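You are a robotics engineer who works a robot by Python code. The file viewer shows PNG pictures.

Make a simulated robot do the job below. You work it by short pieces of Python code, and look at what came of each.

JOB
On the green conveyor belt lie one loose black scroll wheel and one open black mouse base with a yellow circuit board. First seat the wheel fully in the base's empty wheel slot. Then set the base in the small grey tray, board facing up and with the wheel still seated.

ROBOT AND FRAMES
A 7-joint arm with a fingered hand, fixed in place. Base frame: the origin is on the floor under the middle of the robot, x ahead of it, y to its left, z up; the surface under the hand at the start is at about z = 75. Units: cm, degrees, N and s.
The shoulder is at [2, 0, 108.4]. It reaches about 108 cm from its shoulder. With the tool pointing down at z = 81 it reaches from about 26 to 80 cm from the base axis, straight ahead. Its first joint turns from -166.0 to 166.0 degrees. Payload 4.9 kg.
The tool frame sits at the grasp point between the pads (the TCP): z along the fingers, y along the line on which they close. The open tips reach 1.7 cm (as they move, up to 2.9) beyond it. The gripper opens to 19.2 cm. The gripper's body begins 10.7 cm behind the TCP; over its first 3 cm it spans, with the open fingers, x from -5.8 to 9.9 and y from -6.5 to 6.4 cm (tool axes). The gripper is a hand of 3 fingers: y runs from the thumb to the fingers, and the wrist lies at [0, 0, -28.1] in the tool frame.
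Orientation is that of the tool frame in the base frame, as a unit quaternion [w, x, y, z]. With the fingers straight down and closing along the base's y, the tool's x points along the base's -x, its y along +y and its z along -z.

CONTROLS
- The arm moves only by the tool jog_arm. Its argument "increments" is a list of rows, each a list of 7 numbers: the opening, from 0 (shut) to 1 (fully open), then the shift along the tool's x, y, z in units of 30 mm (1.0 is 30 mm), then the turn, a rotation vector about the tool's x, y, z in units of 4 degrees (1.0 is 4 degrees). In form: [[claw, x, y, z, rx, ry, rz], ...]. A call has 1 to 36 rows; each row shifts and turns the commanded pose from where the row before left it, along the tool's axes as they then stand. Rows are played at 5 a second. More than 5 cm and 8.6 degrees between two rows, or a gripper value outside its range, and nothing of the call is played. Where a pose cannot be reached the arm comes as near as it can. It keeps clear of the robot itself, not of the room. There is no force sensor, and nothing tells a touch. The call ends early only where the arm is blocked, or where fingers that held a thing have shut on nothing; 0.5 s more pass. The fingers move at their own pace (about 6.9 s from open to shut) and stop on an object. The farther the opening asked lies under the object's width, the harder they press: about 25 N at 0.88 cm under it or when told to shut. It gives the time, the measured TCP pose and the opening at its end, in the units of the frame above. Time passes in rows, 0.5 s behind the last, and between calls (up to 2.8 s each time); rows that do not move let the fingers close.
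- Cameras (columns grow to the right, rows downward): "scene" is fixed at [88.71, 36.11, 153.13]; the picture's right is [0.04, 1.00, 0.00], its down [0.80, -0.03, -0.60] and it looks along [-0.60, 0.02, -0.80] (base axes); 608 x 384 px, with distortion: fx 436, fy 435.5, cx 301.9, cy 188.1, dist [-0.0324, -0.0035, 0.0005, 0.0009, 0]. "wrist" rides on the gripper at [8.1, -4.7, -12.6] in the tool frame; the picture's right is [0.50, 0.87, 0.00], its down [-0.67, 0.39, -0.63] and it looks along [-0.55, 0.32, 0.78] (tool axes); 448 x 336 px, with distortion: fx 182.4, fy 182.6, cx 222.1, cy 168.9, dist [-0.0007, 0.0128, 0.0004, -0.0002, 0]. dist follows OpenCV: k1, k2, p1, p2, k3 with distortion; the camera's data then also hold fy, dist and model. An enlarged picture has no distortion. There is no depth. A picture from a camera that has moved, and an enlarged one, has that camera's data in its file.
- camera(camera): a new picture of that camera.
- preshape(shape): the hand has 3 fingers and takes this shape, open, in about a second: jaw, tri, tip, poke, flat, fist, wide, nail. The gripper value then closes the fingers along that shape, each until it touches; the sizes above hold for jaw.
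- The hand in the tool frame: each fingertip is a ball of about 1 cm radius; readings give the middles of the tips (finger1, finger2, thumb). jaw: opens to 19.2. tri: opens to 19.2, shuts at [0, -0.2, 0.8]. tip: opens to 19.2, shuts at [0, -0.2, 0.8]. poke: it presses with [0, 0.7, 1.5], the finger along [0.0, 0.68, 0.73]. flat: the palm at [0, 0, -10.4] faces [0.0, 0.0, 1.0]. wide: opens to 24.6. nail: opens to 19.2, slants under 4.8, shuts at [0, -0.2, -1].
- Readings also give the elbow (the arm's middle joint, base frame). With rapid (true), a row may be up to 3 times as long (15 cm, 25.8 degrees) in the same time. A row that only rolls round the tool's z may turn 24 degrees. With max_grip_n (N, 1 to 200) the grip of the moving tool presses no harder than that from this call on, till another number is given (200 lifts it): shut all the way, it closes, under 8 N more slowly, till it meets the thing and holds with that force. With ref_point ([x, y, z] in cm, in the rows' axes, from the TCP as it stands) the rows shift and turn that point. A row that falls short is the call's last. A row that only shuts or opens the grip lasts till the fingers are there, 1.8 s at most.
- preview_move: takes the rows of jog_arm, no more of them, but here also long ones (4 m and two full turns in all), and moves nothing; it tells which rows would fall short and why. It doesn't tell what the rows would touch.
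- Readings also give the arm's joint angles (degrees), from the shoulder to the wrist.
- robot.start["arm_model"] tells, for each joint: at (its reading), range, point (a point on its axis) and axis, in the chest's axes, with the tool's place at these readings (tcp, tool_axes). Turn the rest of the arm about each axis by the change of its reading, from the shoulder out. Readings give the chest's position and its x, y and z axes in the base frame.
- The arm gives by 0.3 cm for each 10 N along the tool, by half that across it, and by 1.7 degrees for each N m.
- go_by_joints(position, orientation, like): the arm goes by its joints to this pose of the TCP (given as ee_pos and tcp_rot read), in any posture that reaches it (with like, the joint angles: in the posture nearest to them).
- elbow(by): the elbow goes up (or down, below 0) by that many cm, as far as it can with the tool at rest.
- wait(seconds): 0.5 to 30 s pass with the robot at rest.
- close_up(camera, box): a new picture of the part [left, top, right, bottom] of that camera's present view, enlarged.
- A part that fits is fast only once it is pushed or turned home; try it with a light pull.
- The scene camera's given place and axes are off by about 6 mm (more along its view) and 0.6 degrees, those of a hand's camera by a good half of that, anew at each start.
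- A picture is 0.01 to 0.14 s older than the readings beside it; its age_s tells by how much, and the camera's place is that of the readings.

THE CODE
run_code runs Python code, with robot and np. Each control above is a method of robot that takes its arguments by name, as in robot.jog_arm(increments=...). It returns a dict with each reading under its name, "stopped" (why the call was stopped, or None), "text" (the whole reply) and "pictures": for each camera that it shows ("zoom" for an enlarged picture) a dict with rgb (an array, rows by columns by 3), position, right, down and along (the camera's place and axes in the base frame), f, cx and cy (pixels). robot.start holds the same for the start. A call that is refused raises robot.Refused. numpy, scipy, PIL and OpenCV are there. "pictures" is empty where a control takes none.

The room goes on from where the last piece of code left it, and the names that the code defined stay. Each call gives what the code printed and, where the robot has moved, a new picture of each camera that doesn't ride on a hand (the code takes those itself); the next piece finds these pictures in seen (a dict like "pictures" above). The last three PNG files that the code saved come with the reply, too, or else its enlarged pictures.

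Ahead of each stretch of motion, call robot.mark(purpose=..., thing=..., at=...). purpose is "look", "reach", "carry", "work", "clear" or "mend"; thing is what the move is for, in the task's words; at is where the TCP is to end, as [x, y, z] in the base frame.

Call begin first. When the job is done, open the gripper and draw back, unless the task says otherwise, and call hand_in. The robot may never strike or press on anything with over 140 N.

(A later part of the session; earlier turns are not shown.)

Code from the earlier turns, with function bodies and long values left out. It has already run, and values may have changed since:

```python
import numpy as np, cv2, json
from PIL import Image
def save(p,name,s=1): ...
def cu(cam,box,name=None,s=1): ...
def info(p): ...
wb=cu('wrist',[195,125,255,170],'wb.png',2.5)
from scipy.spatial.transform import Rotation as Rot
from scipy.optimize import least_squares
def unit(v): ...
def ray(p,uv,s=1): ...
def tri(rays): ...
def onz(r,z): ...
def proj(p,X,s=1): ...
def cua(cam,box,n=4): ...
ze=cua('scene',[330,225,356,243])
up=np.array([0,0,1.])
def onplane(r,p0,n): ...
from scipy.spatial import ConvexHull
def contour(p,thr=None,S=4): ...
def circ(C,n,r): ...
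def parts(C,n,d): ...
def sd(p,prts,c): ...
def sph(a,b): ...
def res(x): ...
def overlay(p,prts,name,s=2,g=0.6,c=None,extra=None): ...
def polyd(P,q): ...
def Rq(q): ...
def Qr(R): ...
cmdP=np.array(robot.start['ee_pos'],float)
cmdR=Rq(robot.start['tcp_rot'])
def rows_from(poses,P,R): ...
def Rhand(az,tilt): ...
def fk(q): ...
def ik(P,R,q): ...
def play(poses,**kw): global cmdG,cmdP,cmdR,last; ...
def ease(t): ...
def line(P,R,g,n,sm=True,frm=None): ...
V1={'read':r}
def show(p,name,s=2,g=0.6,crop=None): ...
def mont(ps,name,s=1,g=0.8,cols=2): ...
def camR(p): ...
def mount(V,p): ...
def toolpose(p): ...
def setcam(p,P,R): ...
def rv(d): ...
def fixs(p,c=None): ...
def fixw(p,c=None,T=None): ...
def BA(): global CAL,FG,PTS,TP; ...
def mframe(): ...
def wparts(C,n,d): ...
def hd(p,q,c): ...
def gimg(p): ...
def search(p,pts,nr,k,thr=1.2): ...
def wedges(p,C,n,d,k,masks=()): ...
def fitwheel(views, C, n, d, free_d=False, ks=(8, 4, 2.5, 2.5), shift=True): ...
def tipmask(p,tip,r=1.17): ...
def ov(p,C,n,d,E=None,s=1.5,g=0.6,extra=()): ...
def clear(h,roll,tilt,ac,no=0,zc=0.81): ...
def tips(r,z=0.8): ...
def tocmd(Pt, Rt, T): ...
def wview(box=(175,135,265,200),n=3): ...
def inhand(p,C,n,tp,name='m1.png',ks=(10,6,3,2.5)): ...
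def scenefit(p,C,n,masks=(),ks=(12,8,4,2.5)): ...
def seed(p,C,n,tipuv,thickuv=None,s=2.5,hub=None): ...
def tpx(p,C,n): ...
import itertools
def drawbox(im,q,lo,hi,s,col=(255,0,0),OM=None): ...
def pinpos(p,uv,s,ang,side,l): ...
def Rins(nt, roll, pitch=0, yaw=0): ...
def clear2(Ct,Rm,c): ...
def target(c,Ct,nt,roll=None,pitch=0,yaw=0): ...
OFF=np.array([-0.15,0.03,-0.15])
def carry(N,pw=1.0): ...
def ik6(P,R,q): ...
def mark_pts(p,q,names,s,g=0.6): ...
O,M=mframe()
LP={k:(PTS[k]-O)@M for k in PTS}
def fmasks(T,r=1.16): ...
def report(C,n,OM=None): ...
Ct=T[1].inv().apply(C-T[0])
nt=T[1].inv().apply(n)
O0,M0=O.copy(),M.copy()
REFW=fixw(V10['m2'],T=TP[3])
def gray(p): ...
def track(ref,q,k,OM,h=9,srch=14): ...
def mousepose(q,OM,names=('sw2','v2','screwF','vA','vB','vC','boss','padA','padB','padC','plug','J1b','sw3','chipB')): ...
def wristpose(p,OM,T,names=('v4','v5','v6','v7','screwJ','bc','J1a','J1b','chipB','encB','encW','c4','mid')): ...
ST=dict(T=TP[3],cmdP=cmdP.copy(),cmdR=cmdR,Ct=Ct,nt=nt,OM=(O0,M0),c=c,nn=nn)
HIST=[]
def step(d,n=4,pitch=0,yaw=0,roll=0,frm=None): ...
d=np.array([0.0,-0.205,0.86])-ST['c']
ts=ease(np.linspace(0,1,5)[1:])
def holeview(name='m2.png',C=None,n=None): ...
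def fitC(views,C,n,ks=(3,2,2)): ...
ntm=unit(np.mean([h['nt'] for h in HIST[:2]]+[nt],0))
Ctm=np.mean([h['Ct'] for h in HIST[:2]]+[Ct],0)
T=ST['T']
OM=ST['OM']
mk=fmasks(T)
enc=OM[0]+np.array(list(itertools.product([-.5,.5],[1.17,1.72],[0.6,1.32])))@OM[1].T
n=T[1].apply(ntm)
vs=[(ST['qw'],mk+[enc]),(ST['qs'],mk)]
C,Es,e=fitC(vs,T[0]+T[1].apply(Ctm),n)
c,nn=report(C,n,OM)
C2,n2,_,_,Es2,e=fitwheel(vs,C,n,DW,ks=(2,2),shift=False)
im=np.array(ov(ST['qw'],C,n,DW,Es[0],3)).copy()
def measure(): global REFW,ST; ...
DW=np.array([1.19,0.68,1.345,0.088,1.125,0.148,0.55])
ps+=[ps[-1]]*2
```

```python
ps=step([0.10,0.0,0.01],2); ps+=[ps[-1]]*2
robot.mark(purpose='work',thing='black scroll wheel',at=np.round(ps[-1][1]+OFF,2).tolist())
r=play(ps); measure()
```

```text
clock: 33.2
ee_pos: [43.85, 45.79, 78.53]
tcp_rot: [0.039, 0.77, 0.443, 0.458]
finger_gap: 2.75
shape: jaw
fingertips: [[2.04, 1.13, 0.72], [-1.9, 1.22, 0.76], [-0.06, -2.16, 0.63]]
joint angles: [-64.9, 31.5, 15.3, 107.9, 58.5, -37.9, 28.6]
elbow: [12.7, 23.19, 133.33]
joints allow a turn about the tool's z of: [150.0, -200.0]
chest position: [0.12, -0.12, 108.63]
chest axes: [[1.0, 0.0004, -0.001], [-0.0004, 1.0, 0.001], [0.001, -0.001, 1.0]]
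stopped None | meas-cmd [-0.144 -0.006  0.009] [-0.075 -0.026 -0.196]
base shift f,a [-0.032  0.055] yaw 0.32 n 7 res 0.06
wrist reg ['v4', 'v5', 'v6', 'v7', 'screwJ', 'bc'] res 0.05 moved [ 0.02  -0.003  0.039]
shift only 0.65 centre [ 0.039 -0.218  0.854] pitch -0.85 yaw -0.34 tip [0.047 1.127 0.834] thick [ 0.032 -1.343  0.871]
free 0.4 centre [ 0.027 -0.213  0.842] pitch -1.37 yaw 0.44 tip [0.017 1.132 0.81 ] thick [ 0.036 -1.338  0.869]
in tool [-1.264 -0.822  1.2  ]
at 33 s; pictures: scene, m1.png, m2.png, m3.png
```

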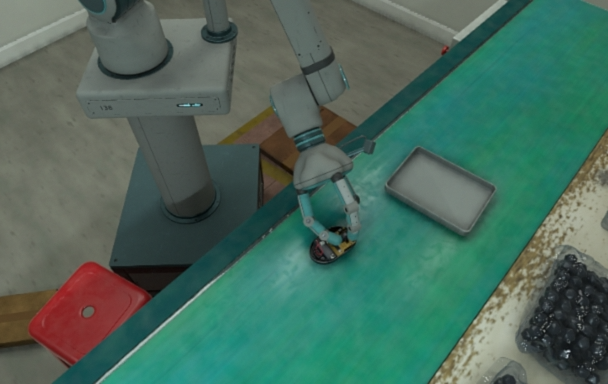

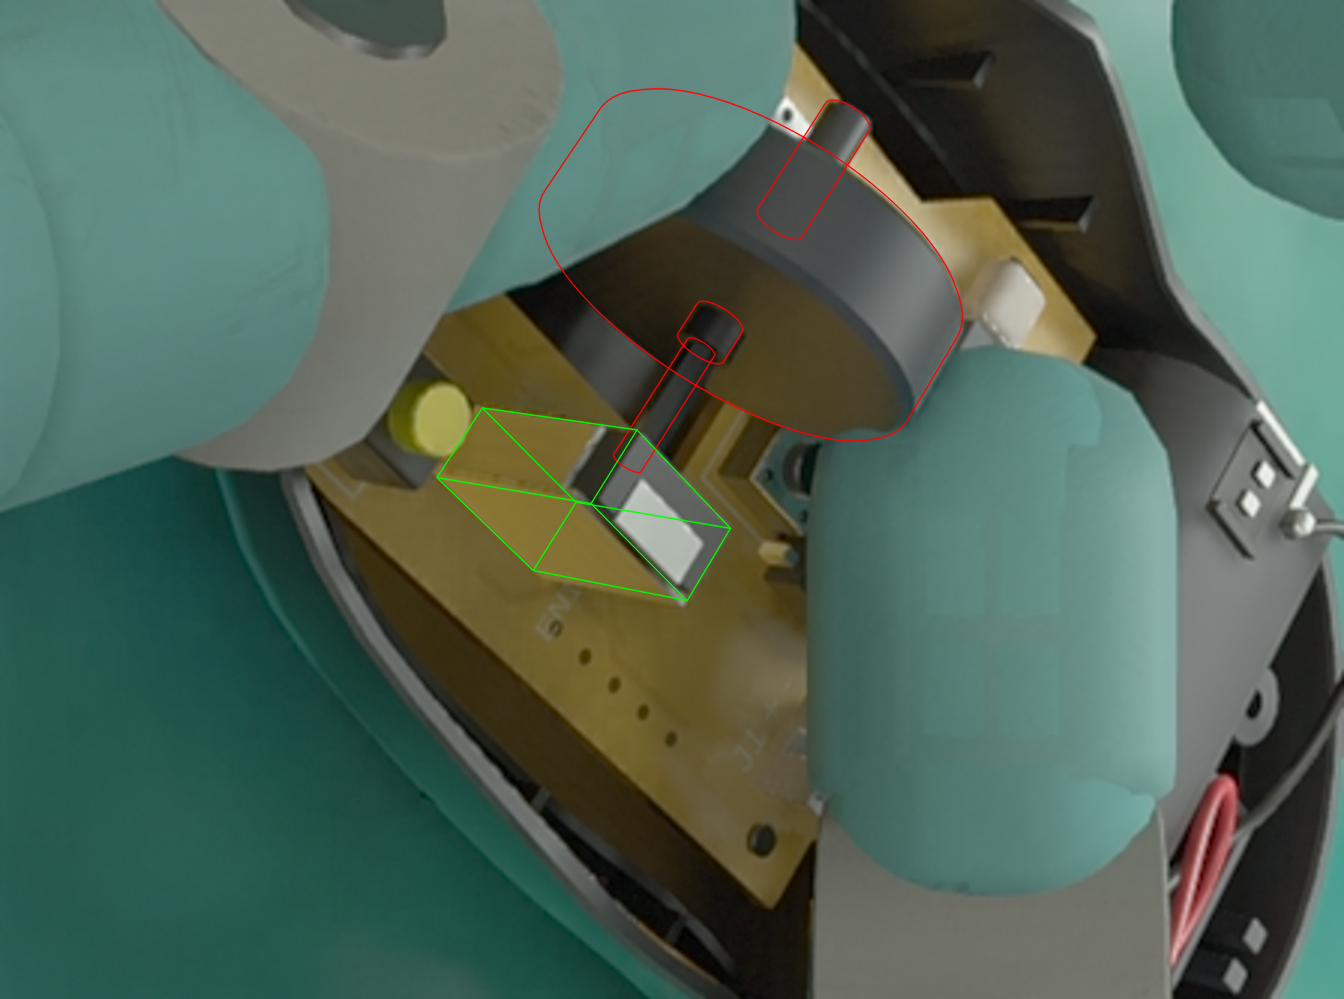

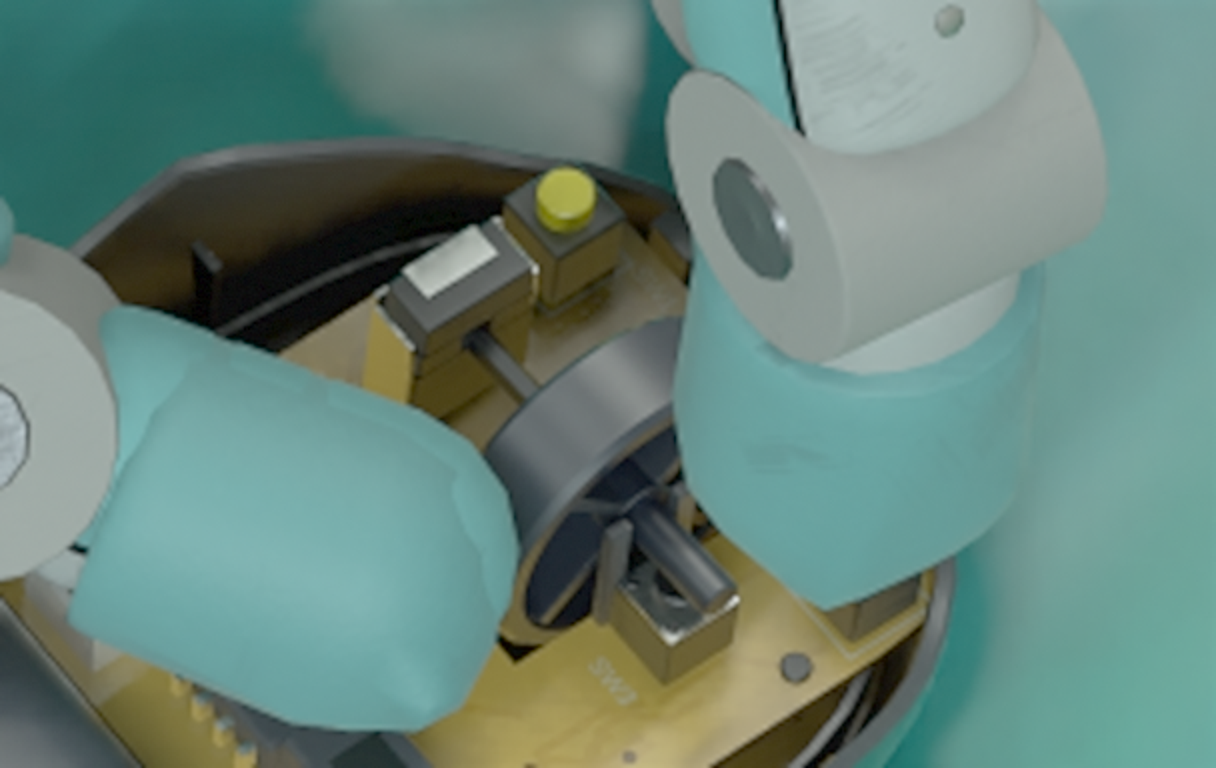

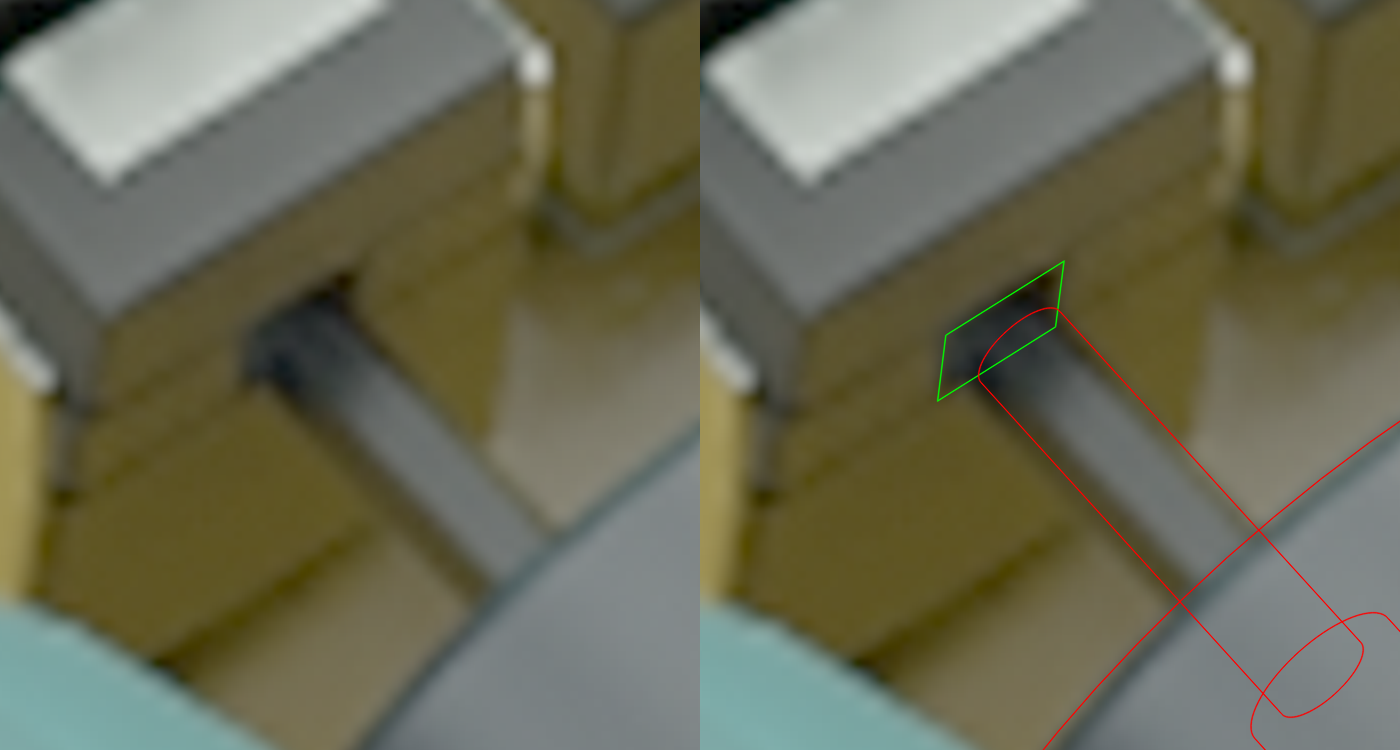

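```python
ps=step([-0.01,0.2,-0.003],4); ps+=[ps[-1]]
robot.mark(purpose='work',thing='black scroll wheel',at=np.round(ps[-1][1]+OFF,2).tolist())
r=play(ps); measure()
```

```text
clock: 34.3
ee_pos: [43.67, 45.69, 78.3]
tcp_rot: [0.039, 0.769, 0.443, 0.459]
finger_gap: 2.75
shape: jaw
fingertips: [[2.04, 1.13, 0.72], [-1.9, 1.22, 0.76], [0.05, -2.31, 0.73]]
joint angles: [-65.0, 31.3, 15.5, 108.2, 58.4, -38.0, 28.9]
elbow: [12.78, 22.59, 133.47]
joints allow a turn about the tool's z of: [150.0, -200.0]
chest position: [0.12, -0.11, 108.63]
chest axes: [[1.0, 0.0004, -0.001], [-0.0004, 1.0, 0.001], [0.001, -0.001, 1.0]]
stopped None | meas-cmd [-0.162  0.012 -0.218] [-0.028 -0.166 -0.141]
base shift f,a [-0.036  0.121] yaw 0.61 n 9 res 0.09
wrist reg ['v5', 'v6', 'v7', 'screwJ', 'bc'] res 0.05 moved [-0.018 -0.024 -0.029]
shift only 0.5 centre [-0.001 -0.112  0.806] pitch -0.86 yaw -0.58 tip [0.012 1.233 0.786] thick [-0.013 -1.237  0.822]
free 0.45 centre [-0.002 -0.112  0.806] pitch -0.79 yaw -0.49 tip [0.01  1.233 0.787] thick [-0.011 -1.237  0.821]
in tool [-1.28  -0.816  1.214]
at 34 s; pictures: scene, m1.png, m2.png, m3.png
```

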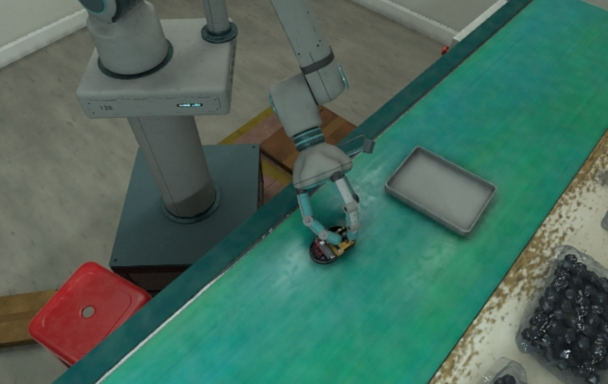

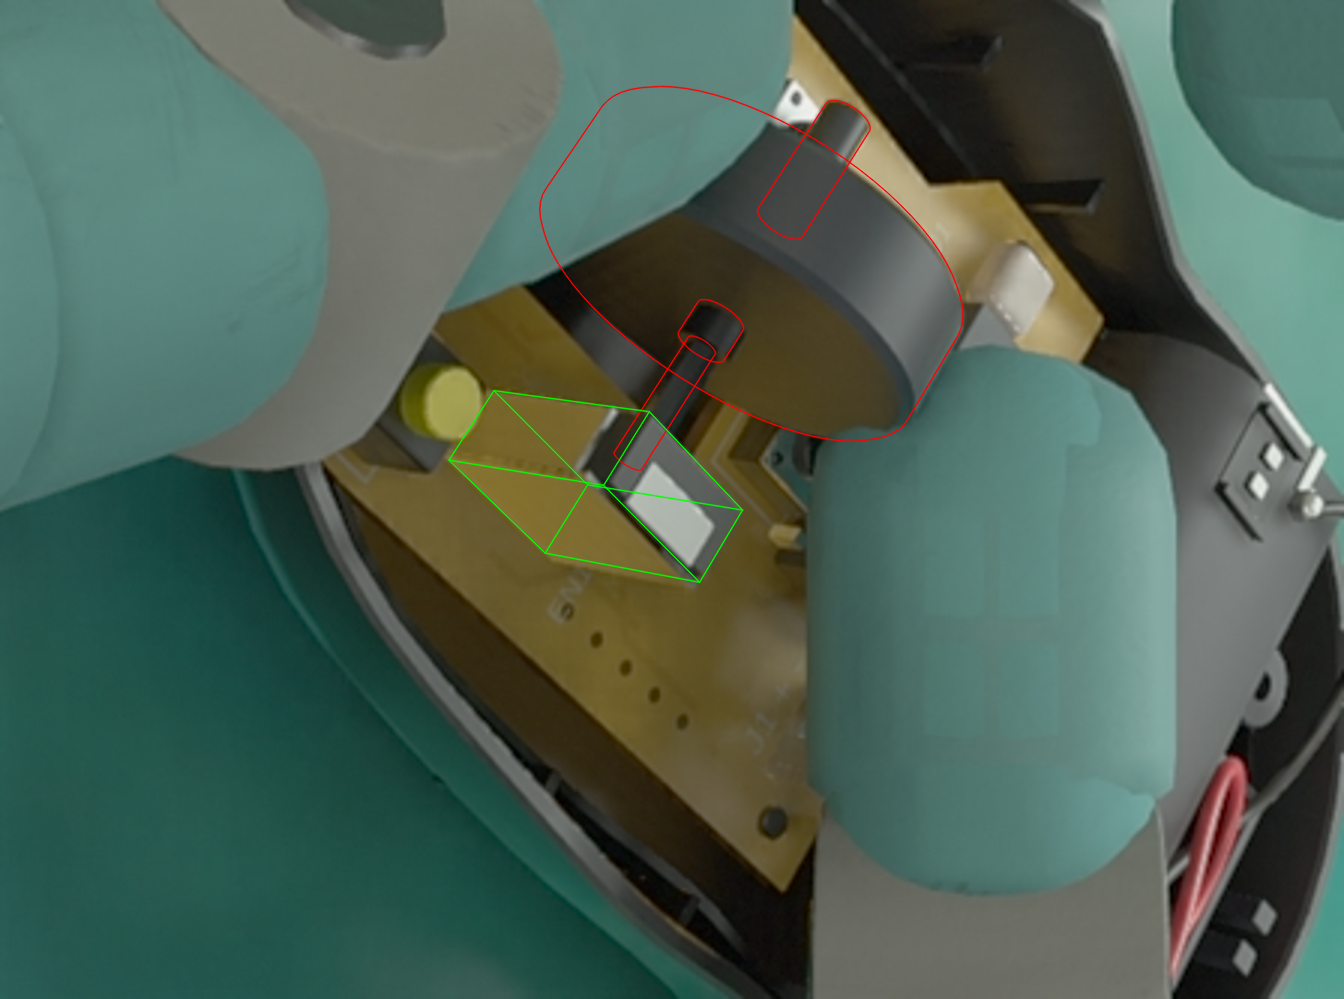

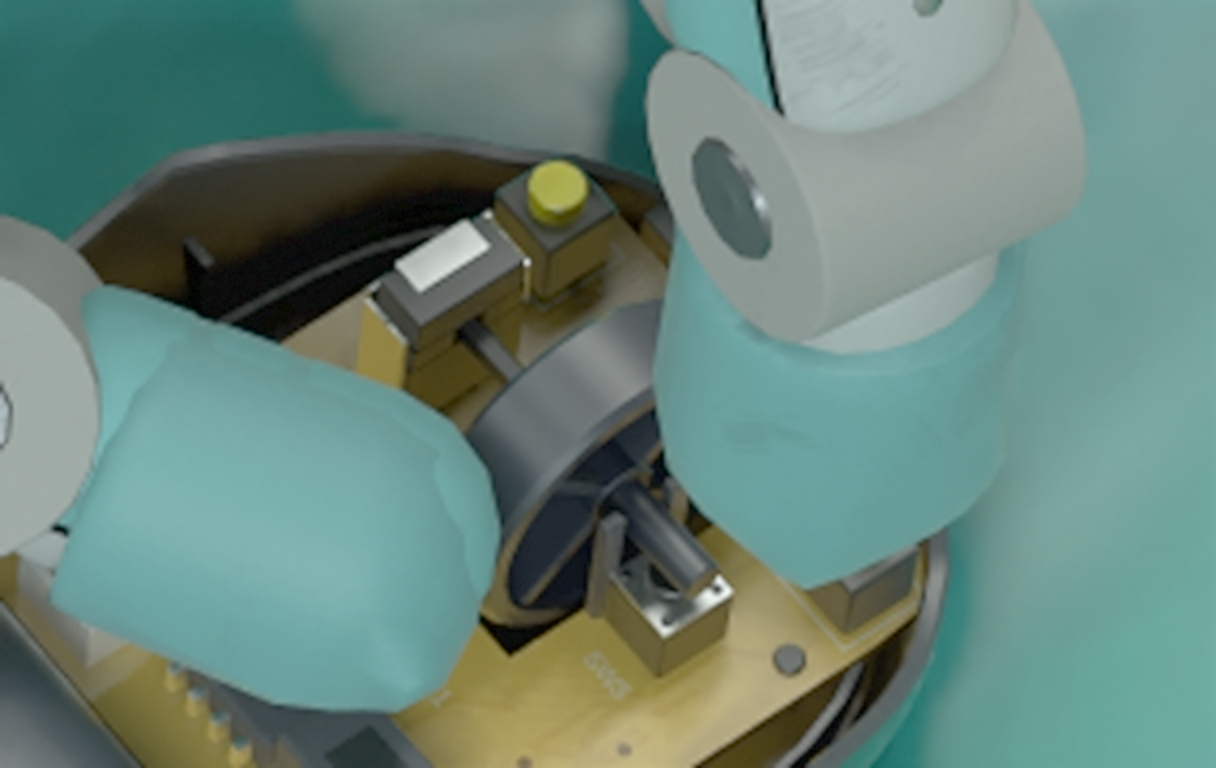

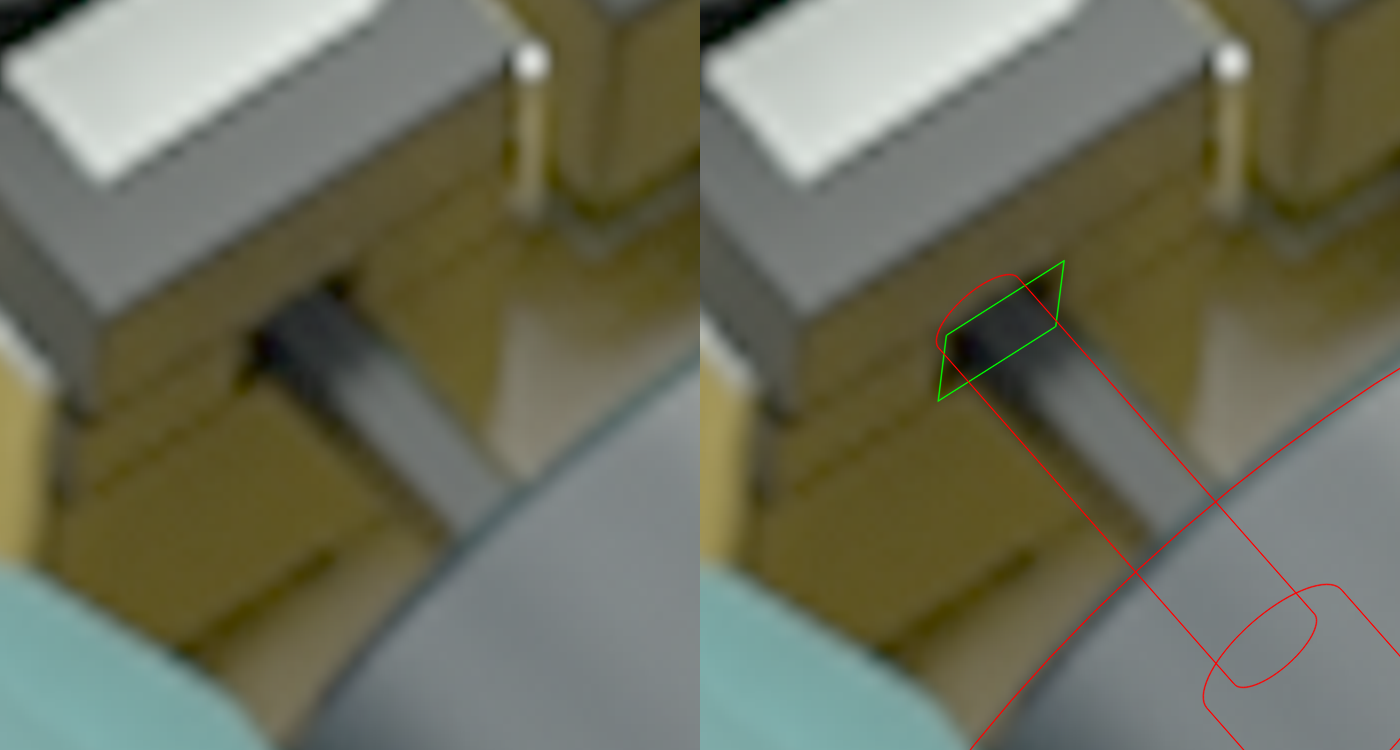

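```python
ps=step([0.0,0.3,0.025],5); ps=[(g,p+up*0.025*(1-t),r_) for (g,p,r_),t in zip(ps,ease(np.linspace(0,1,6)[1:]))]; ps+=[ps[-1]]
robot.mark(purpose='work',thing='black scroll wheel',at=np.round(ps[-1][1]+OFF,2).tolist())
r=play(ps); measure()
```

```text
clock: 35.6
ee_pos: [43.42, 45.68, 78.41]
tcp_rot: [0.039, 0.769, 0.443, 0.459]
finger_gap: 2.75
shape: jaw
fingertips: [[2.04, 1.13, 0.72], [-1.86, 1.09, 0.81], [0.05, -2.31, 0.73]]
joint angles: [-65.2, 31.0, 15.6, 108.5, 58.3, -38.2, 29.2]
elbow: [12.62, 23.0, 133.26]
joints allow a turn about the tool's z of: [150.0, -200.0]
chest position: [0.12, -0.11, 108.63]
chest axes: [[1.0, 0.0004, -0.001], [-0.0004, 1.0, 0.001], [0.001, -0.001, 1.0]]
stopped None | meas-cmd [-0.161  0.167 -0.133] [-0.028 -0.166 -0.141]
base shift f,a [0.002 0.382] yaw 2.59 n 9 res 0.09
wrist reg ['v5', 'v6', 'v7', 'screwJ'] res 0.07 moved [ 0.03  -0.029  0.034]
shift only 0.44 centre [-0.005 -0.097  0.827] pitch -0.86 yaw -2.6 tip [0.056 1.246 0.807] thick [-0.056 -1.221  0.844]
free 0.25 centre [-0.016 -0.091  0.831] pitch -0.78 yaw -1.6 tip [0.022 1.253 0.813] thick [-0.047 -1.215  0.846]
in tool [-1.303 -0.843  1.231]
at 36 s; pictures: scene, m1.png, m2.png, m3.png
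```

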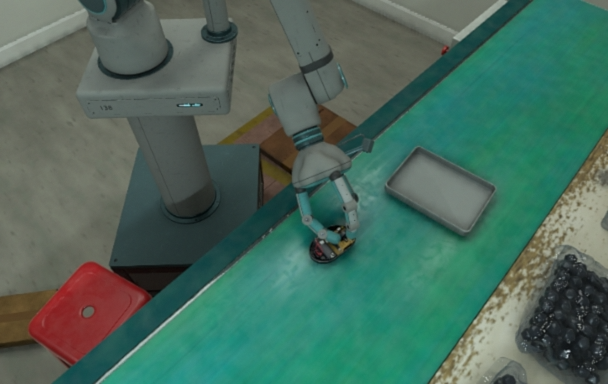

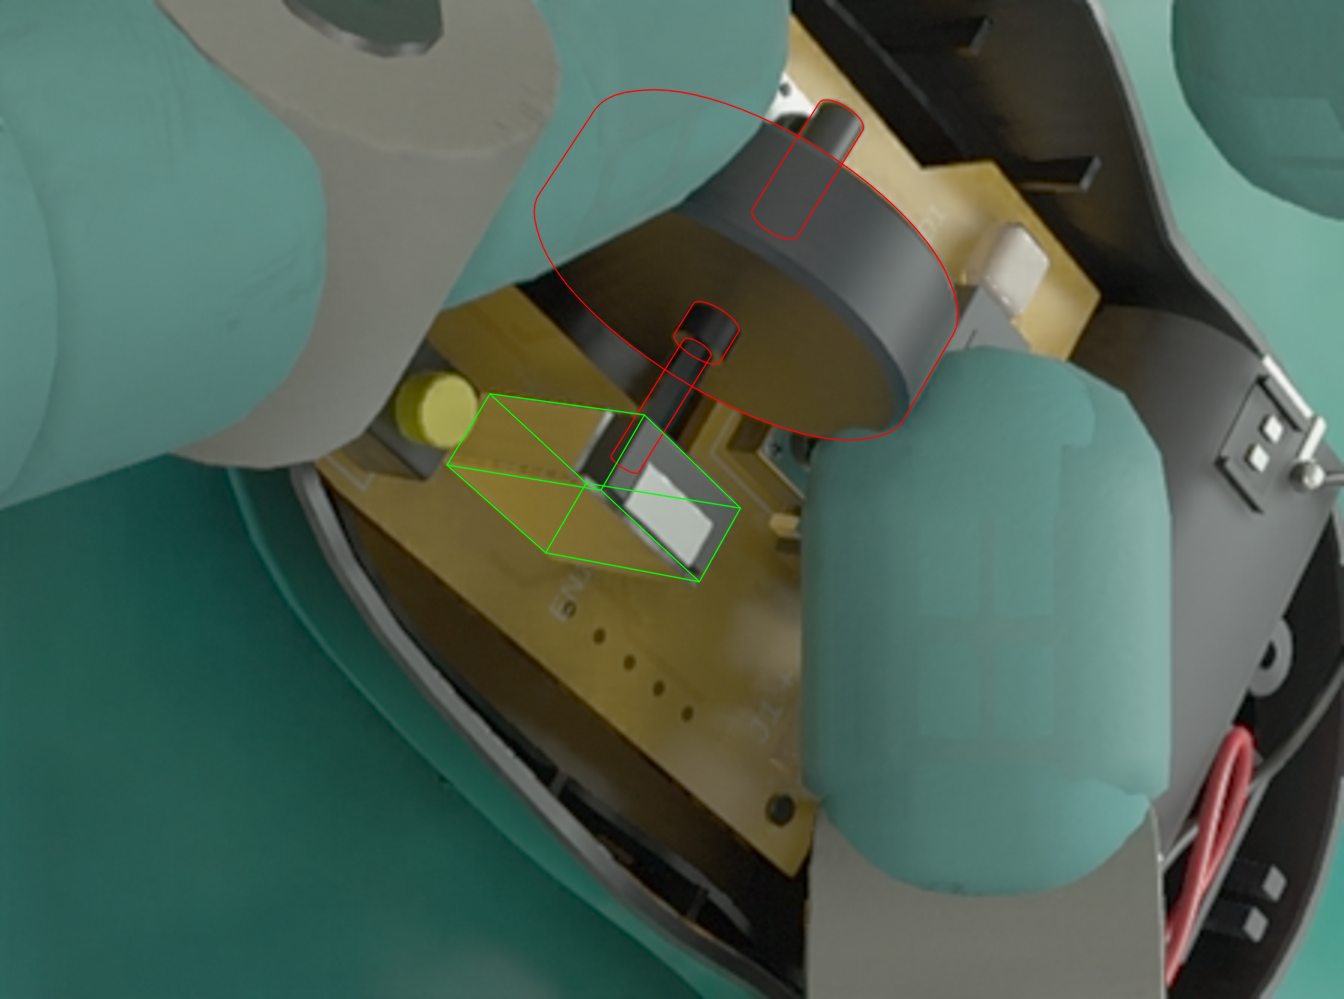

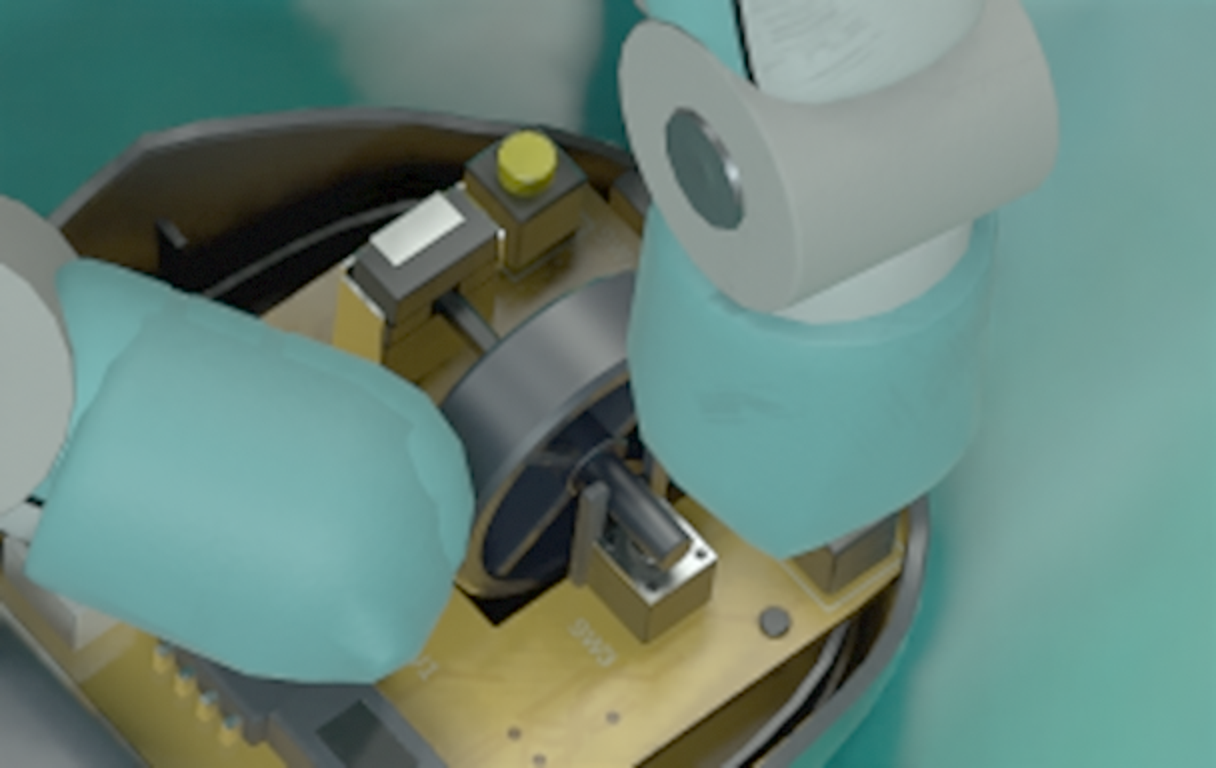

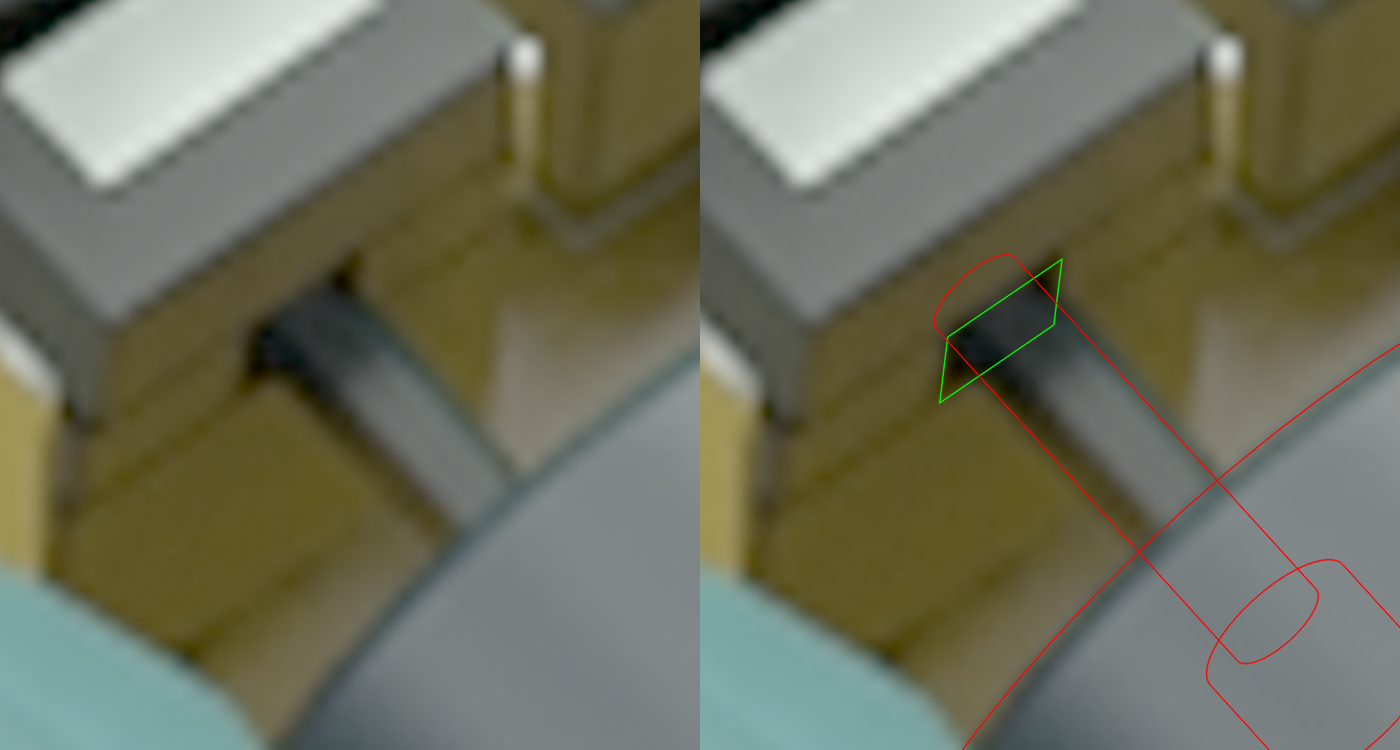

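```python
m=ST['OM'][1]
ps=step([0.015,0.0,-0.015],3,yaw=2.2); g,p0,r0=ps[-1]
for i in range(1,9):
    a=i*np.pi/2
    ps.append((g,p0+m@np.array([0.035*np.sin(a),0.022*i,0.03*np.cos(a)*(i<8)]),r0))
ps+=[ps[-1]]
robot.mark(purpose='work',thing='black scroll wheel',at=np.round(ps[-1][1]+OFF,2).tolist())
r=play(ps); measure()
```

```text
clock: 38.1
ee_pos: [43.2, 45.45, 78.3]
tcp_rot: [0.029, 0.762, 0.457, 0.457]
finger_gap: 2.75
shape: jaw
fingertips: [[2.04, 1.13, 0.72], [-1.97, 1.25, 0.77], [0.05, -2.31, 0.73]]
joint angles: [-65.0, 30.1, 16.5, 109.5, 54.7, -37.8, 31.3]
elbow: [12.41, 22.62, 133.64]
joints allow a turn about the tool's z of: [170.0, -200.0]
chest position: [0.12, -0.12, 108.63]
chest axes: [[1.0, 0.0004, -0.001], [-0.0004, 1.0, 0.001], [0.001, -0.001, 1.0]]
stopped None | meas-cmd [-0.229  0.031 -0.228] [-0.018  0.211 -0.233]
base shift f,a [-0.    0.61] yaw 4.1 n 10 res 0.16
wrist reg [] res 0.0 moved [1.65  0.956 2.263]
shift only 0.55 centre [1.696 0.682 3.081] pitch -0.85 yaw -1.96 tip [1.742 2.026 3.061] thick [ 1.658 -0.442  3.098]
free 0.32 centre [1.688 0.685 3.078] pitch -1.06 yaw -1.28 tip [1.718 2.03  3.053] thick [ 1.663 -0.439  3.098]
in tool [-1.302 -0.828  1.233]
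at 38 s; pictures: scene, m1.png, m2.png, m3.png
```

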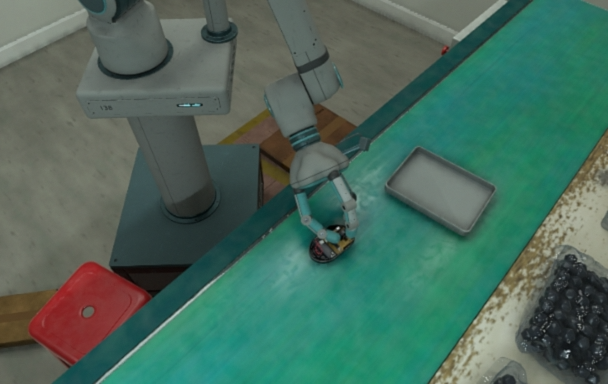

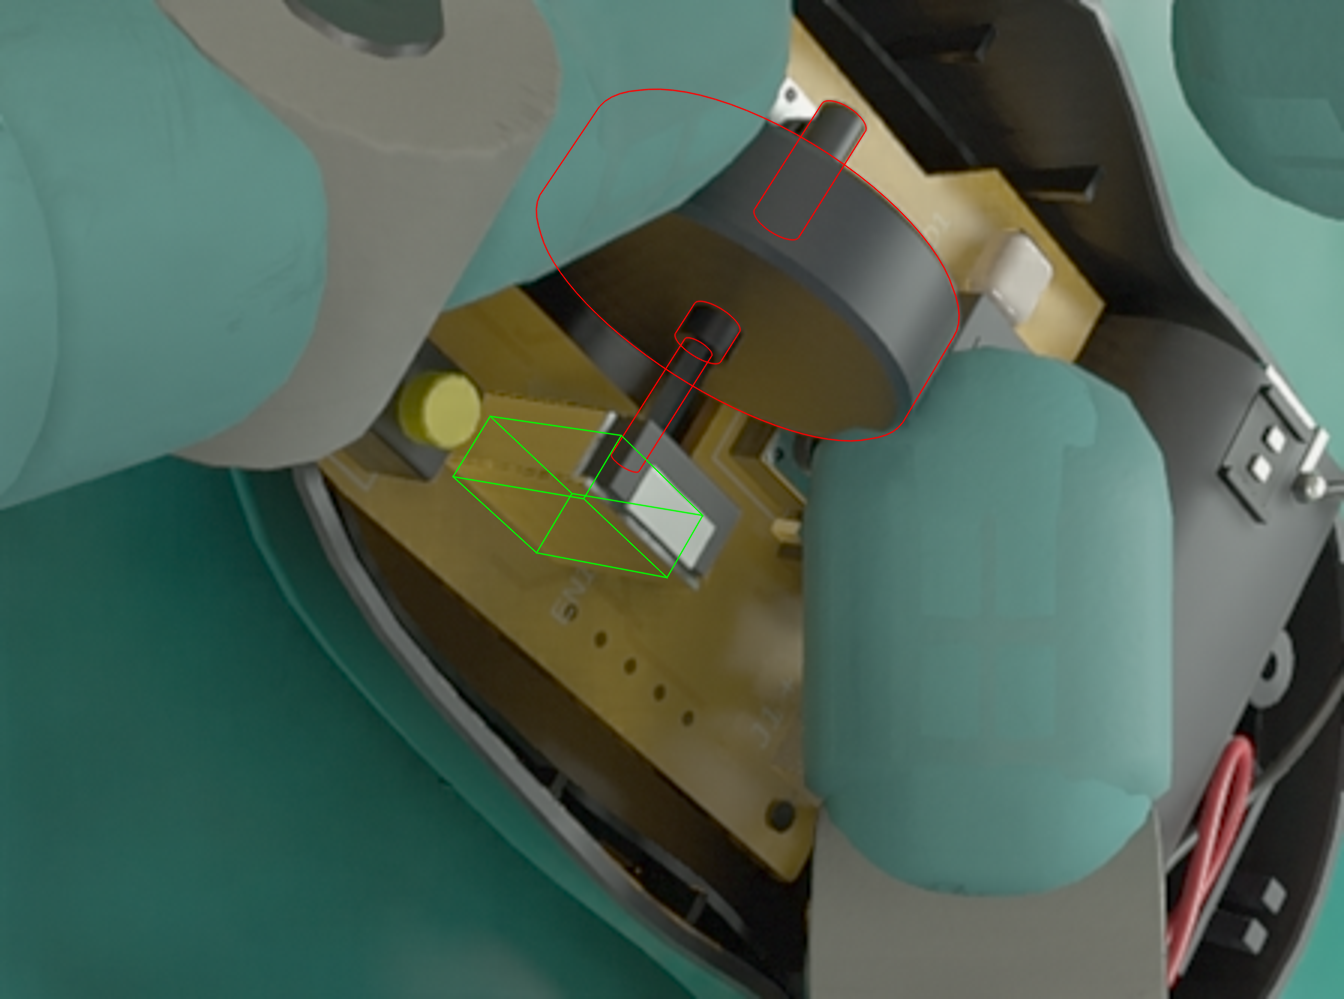

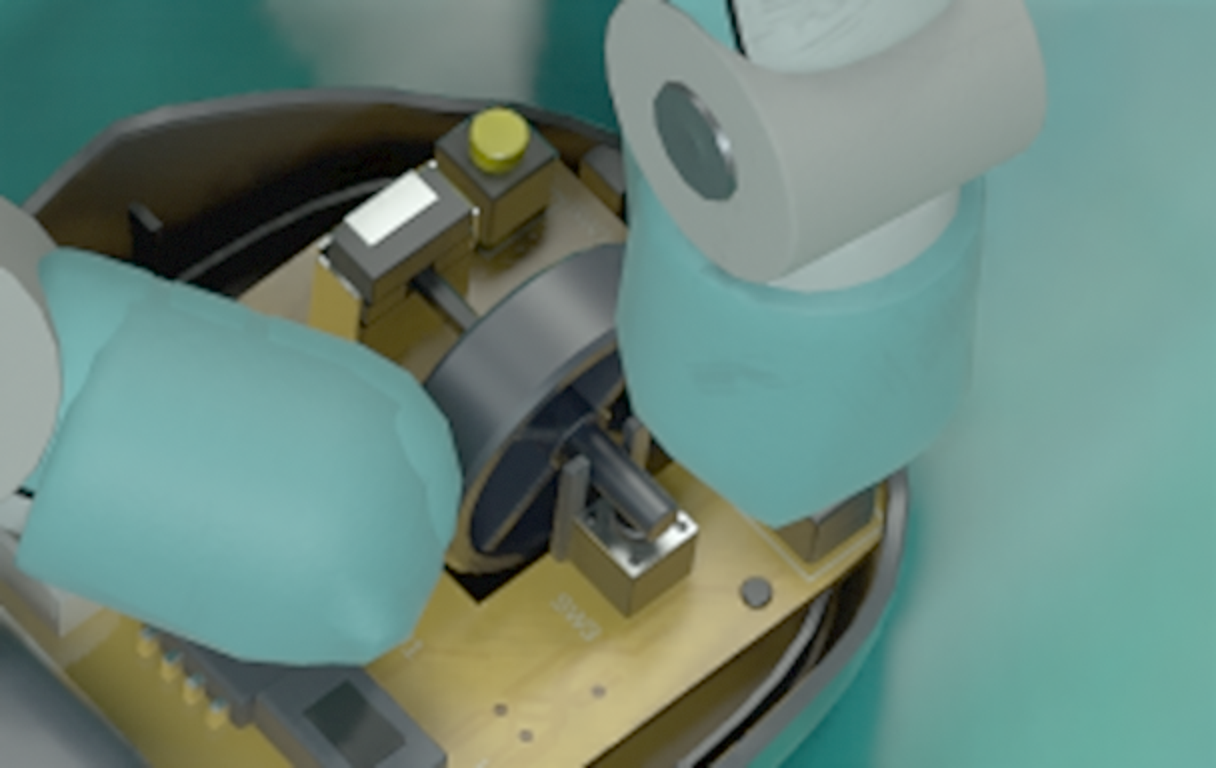

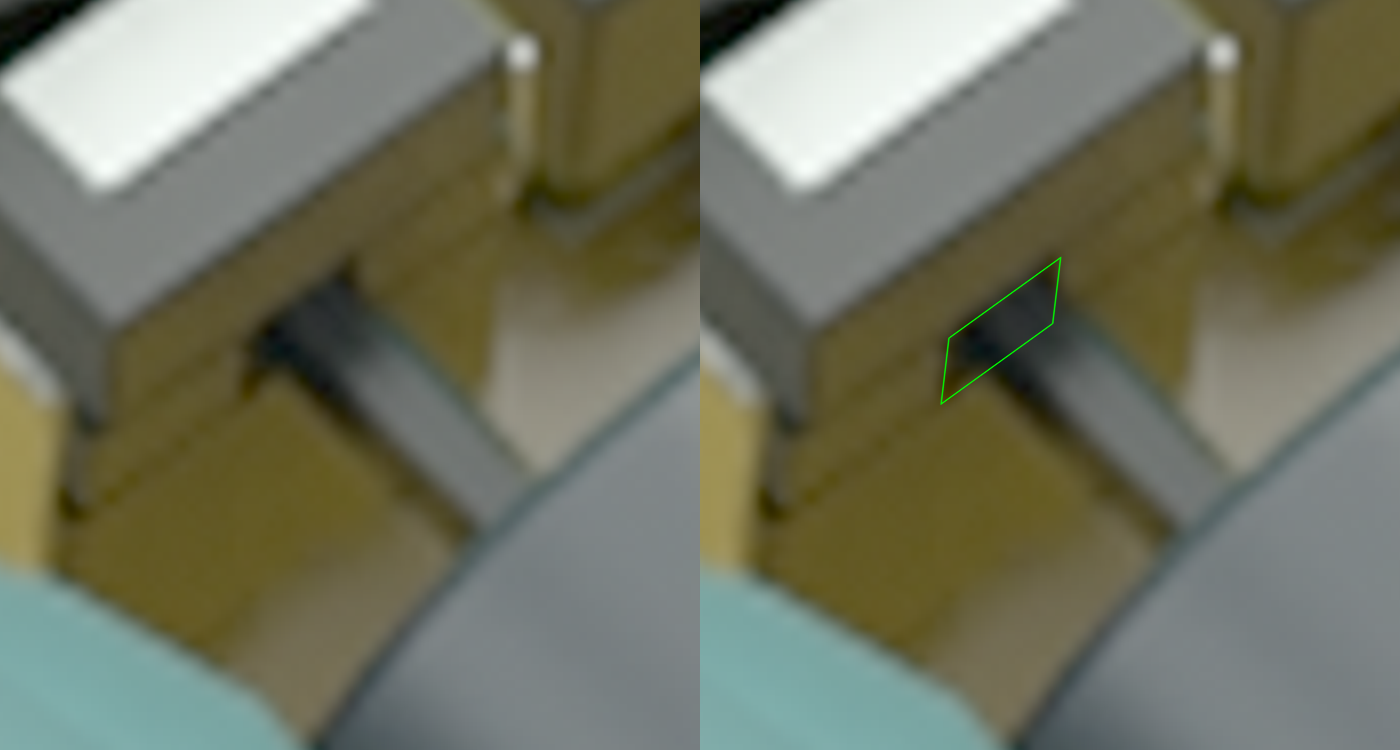

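```python
HIST.pop(); ST=HIST[-1]
def rebase(q,OM):
    # express a registered picture as if the base stood at its first place
    Rr=Rot.from_matrix(M0@OM[1].T); return setcam(q,O0+Rr.apply(q['position']-OM[0]),Rr*camR(q))
REFW0=REFW; REFW=rebase(ST['qw'],ST['OM'])
def wristpose(p,OM,T,names=('v4','v5','v6','v7','screwJ','bc','encB','encW','sw1','padA','padB')):
    P,R=T
    for h,sr,th_ in ((16,12,0.7),(9,4,0.85)):
        q=fixw(p,T=(P,R)); ob=[(k,)+track(REFW,q,k,OM,h,sr) for k in names]; ob=[o for o in ob if o[2]>th_]
        def f(x):
            qq=fixw(p,T=(P+x[:3],rv(x[3:])*R)); return np.concatenate([proj(qq,OM[0]+OM[1]@LP[k])[0]-u for k,u,c in ob]+[x[:3]*2,x[3:]*2])
        s=least_squares(f,np.zeros(6),loss='soft_l1',f_scale=0.4); P=P+s.x[:3]; R=rv(s.x[3:])*R
    print('wrist reg',[o[0] for o in ob],'res',np.round(np.median(np.abs(s.fun)),2),'moved',(P-T[0])@M0); return P,R
measure()
for nme,rs in {'peak':[ray(fixw(wb,T=TP[0]),(724,650),2.5),ray(HIST[0]['qw'],(1000,45),3)],
 'valley':[ray(fixw(wb,T=TP[0]),(548,620),2.5),ray(HIST[0]['qw'],(1072,287),3)],
 'rib1':[ray(fixs(ze),(283,262),2),ray(REFW0,(362,745),3)]}.items():
    X,e=tri(rs); print(nme,(X-O0)@M0,e)
rimW=np.array([(232,197),(300,178),(370,163),(450,143),(500,135),(560,131),(630,129),(690,131),(735,141),(775,170)],float)
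for uv in [(0,388),(100,300),(180,222),(250,166),(350,152),(450,147),(550,155),(690,178)]:
    zs=np.arange(-0.4,2,0.02); ds=[polyd(rimW,proj(fixw(V1['m'],T=TP[1]),onz(ray(fixs(ze),uv,2),O0[2]+z),2)[0]) for z in zs]
    z=zs[np.argmin(ds)]; print(uv,(onz(ray(fixs(ze),uv,2),O0[2]+z)-O0)@M0,round(min(ds),1))
```

```text
base shift f,a [-0.    0.61] yaw 4.1 n 10 res 0.16
wrist reg ['v4', 'v5', 'v6', 'v7', 'screwJ', 'bc', 'encB', 'encW', 'sw1', 'padA', 'padB'] res 0.08 moved [ 0.018  0.041 -0.008]
shift only 0.54 centre [-0.012 -0.103  0.82 ] pitch -0.76 yaw -2.06 tip [0.036 1.241 0.802] thick [-0.053 -1.227  0.835]
free 0.53 centre [-0.02  -0.101  0.826] pitch -0.52 yaw -1.86 tip [0.024 1.243 0.813] thick [-0.056 -1.226  0.836]
in tool [-1.309 -0.809  1.224]
peak [-0.972 -2.88   1.206] [0.001, 0.001]
valley [-3.182 -2.653  0.691] [0.02, 0.02]
rib1 [-0.942  2.757  0.525] [0.018, 0.018]
(0, 388) [-3.1    3.042  0.58 ] 0.2
(100, 300) [-2.221  3.125  0.76 ] 0.4
(180, 222) [-1.503  3.214  0.96 ] 0.4
(250, 166) [-0.94   3.203  1.16 ] 0.3
(350, 152) [-0.226  3.022  0.92 ] 0.6
(450, 147) [0.475 2.809 0.62 ] 0.8
(550, 155) [1.109 2.503 0.34 ] 0.2
(690, 178) [1.921 1.973 0.   ] 24.7
at 38 s; pictures: m1.png, m2.png, m3.png
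```

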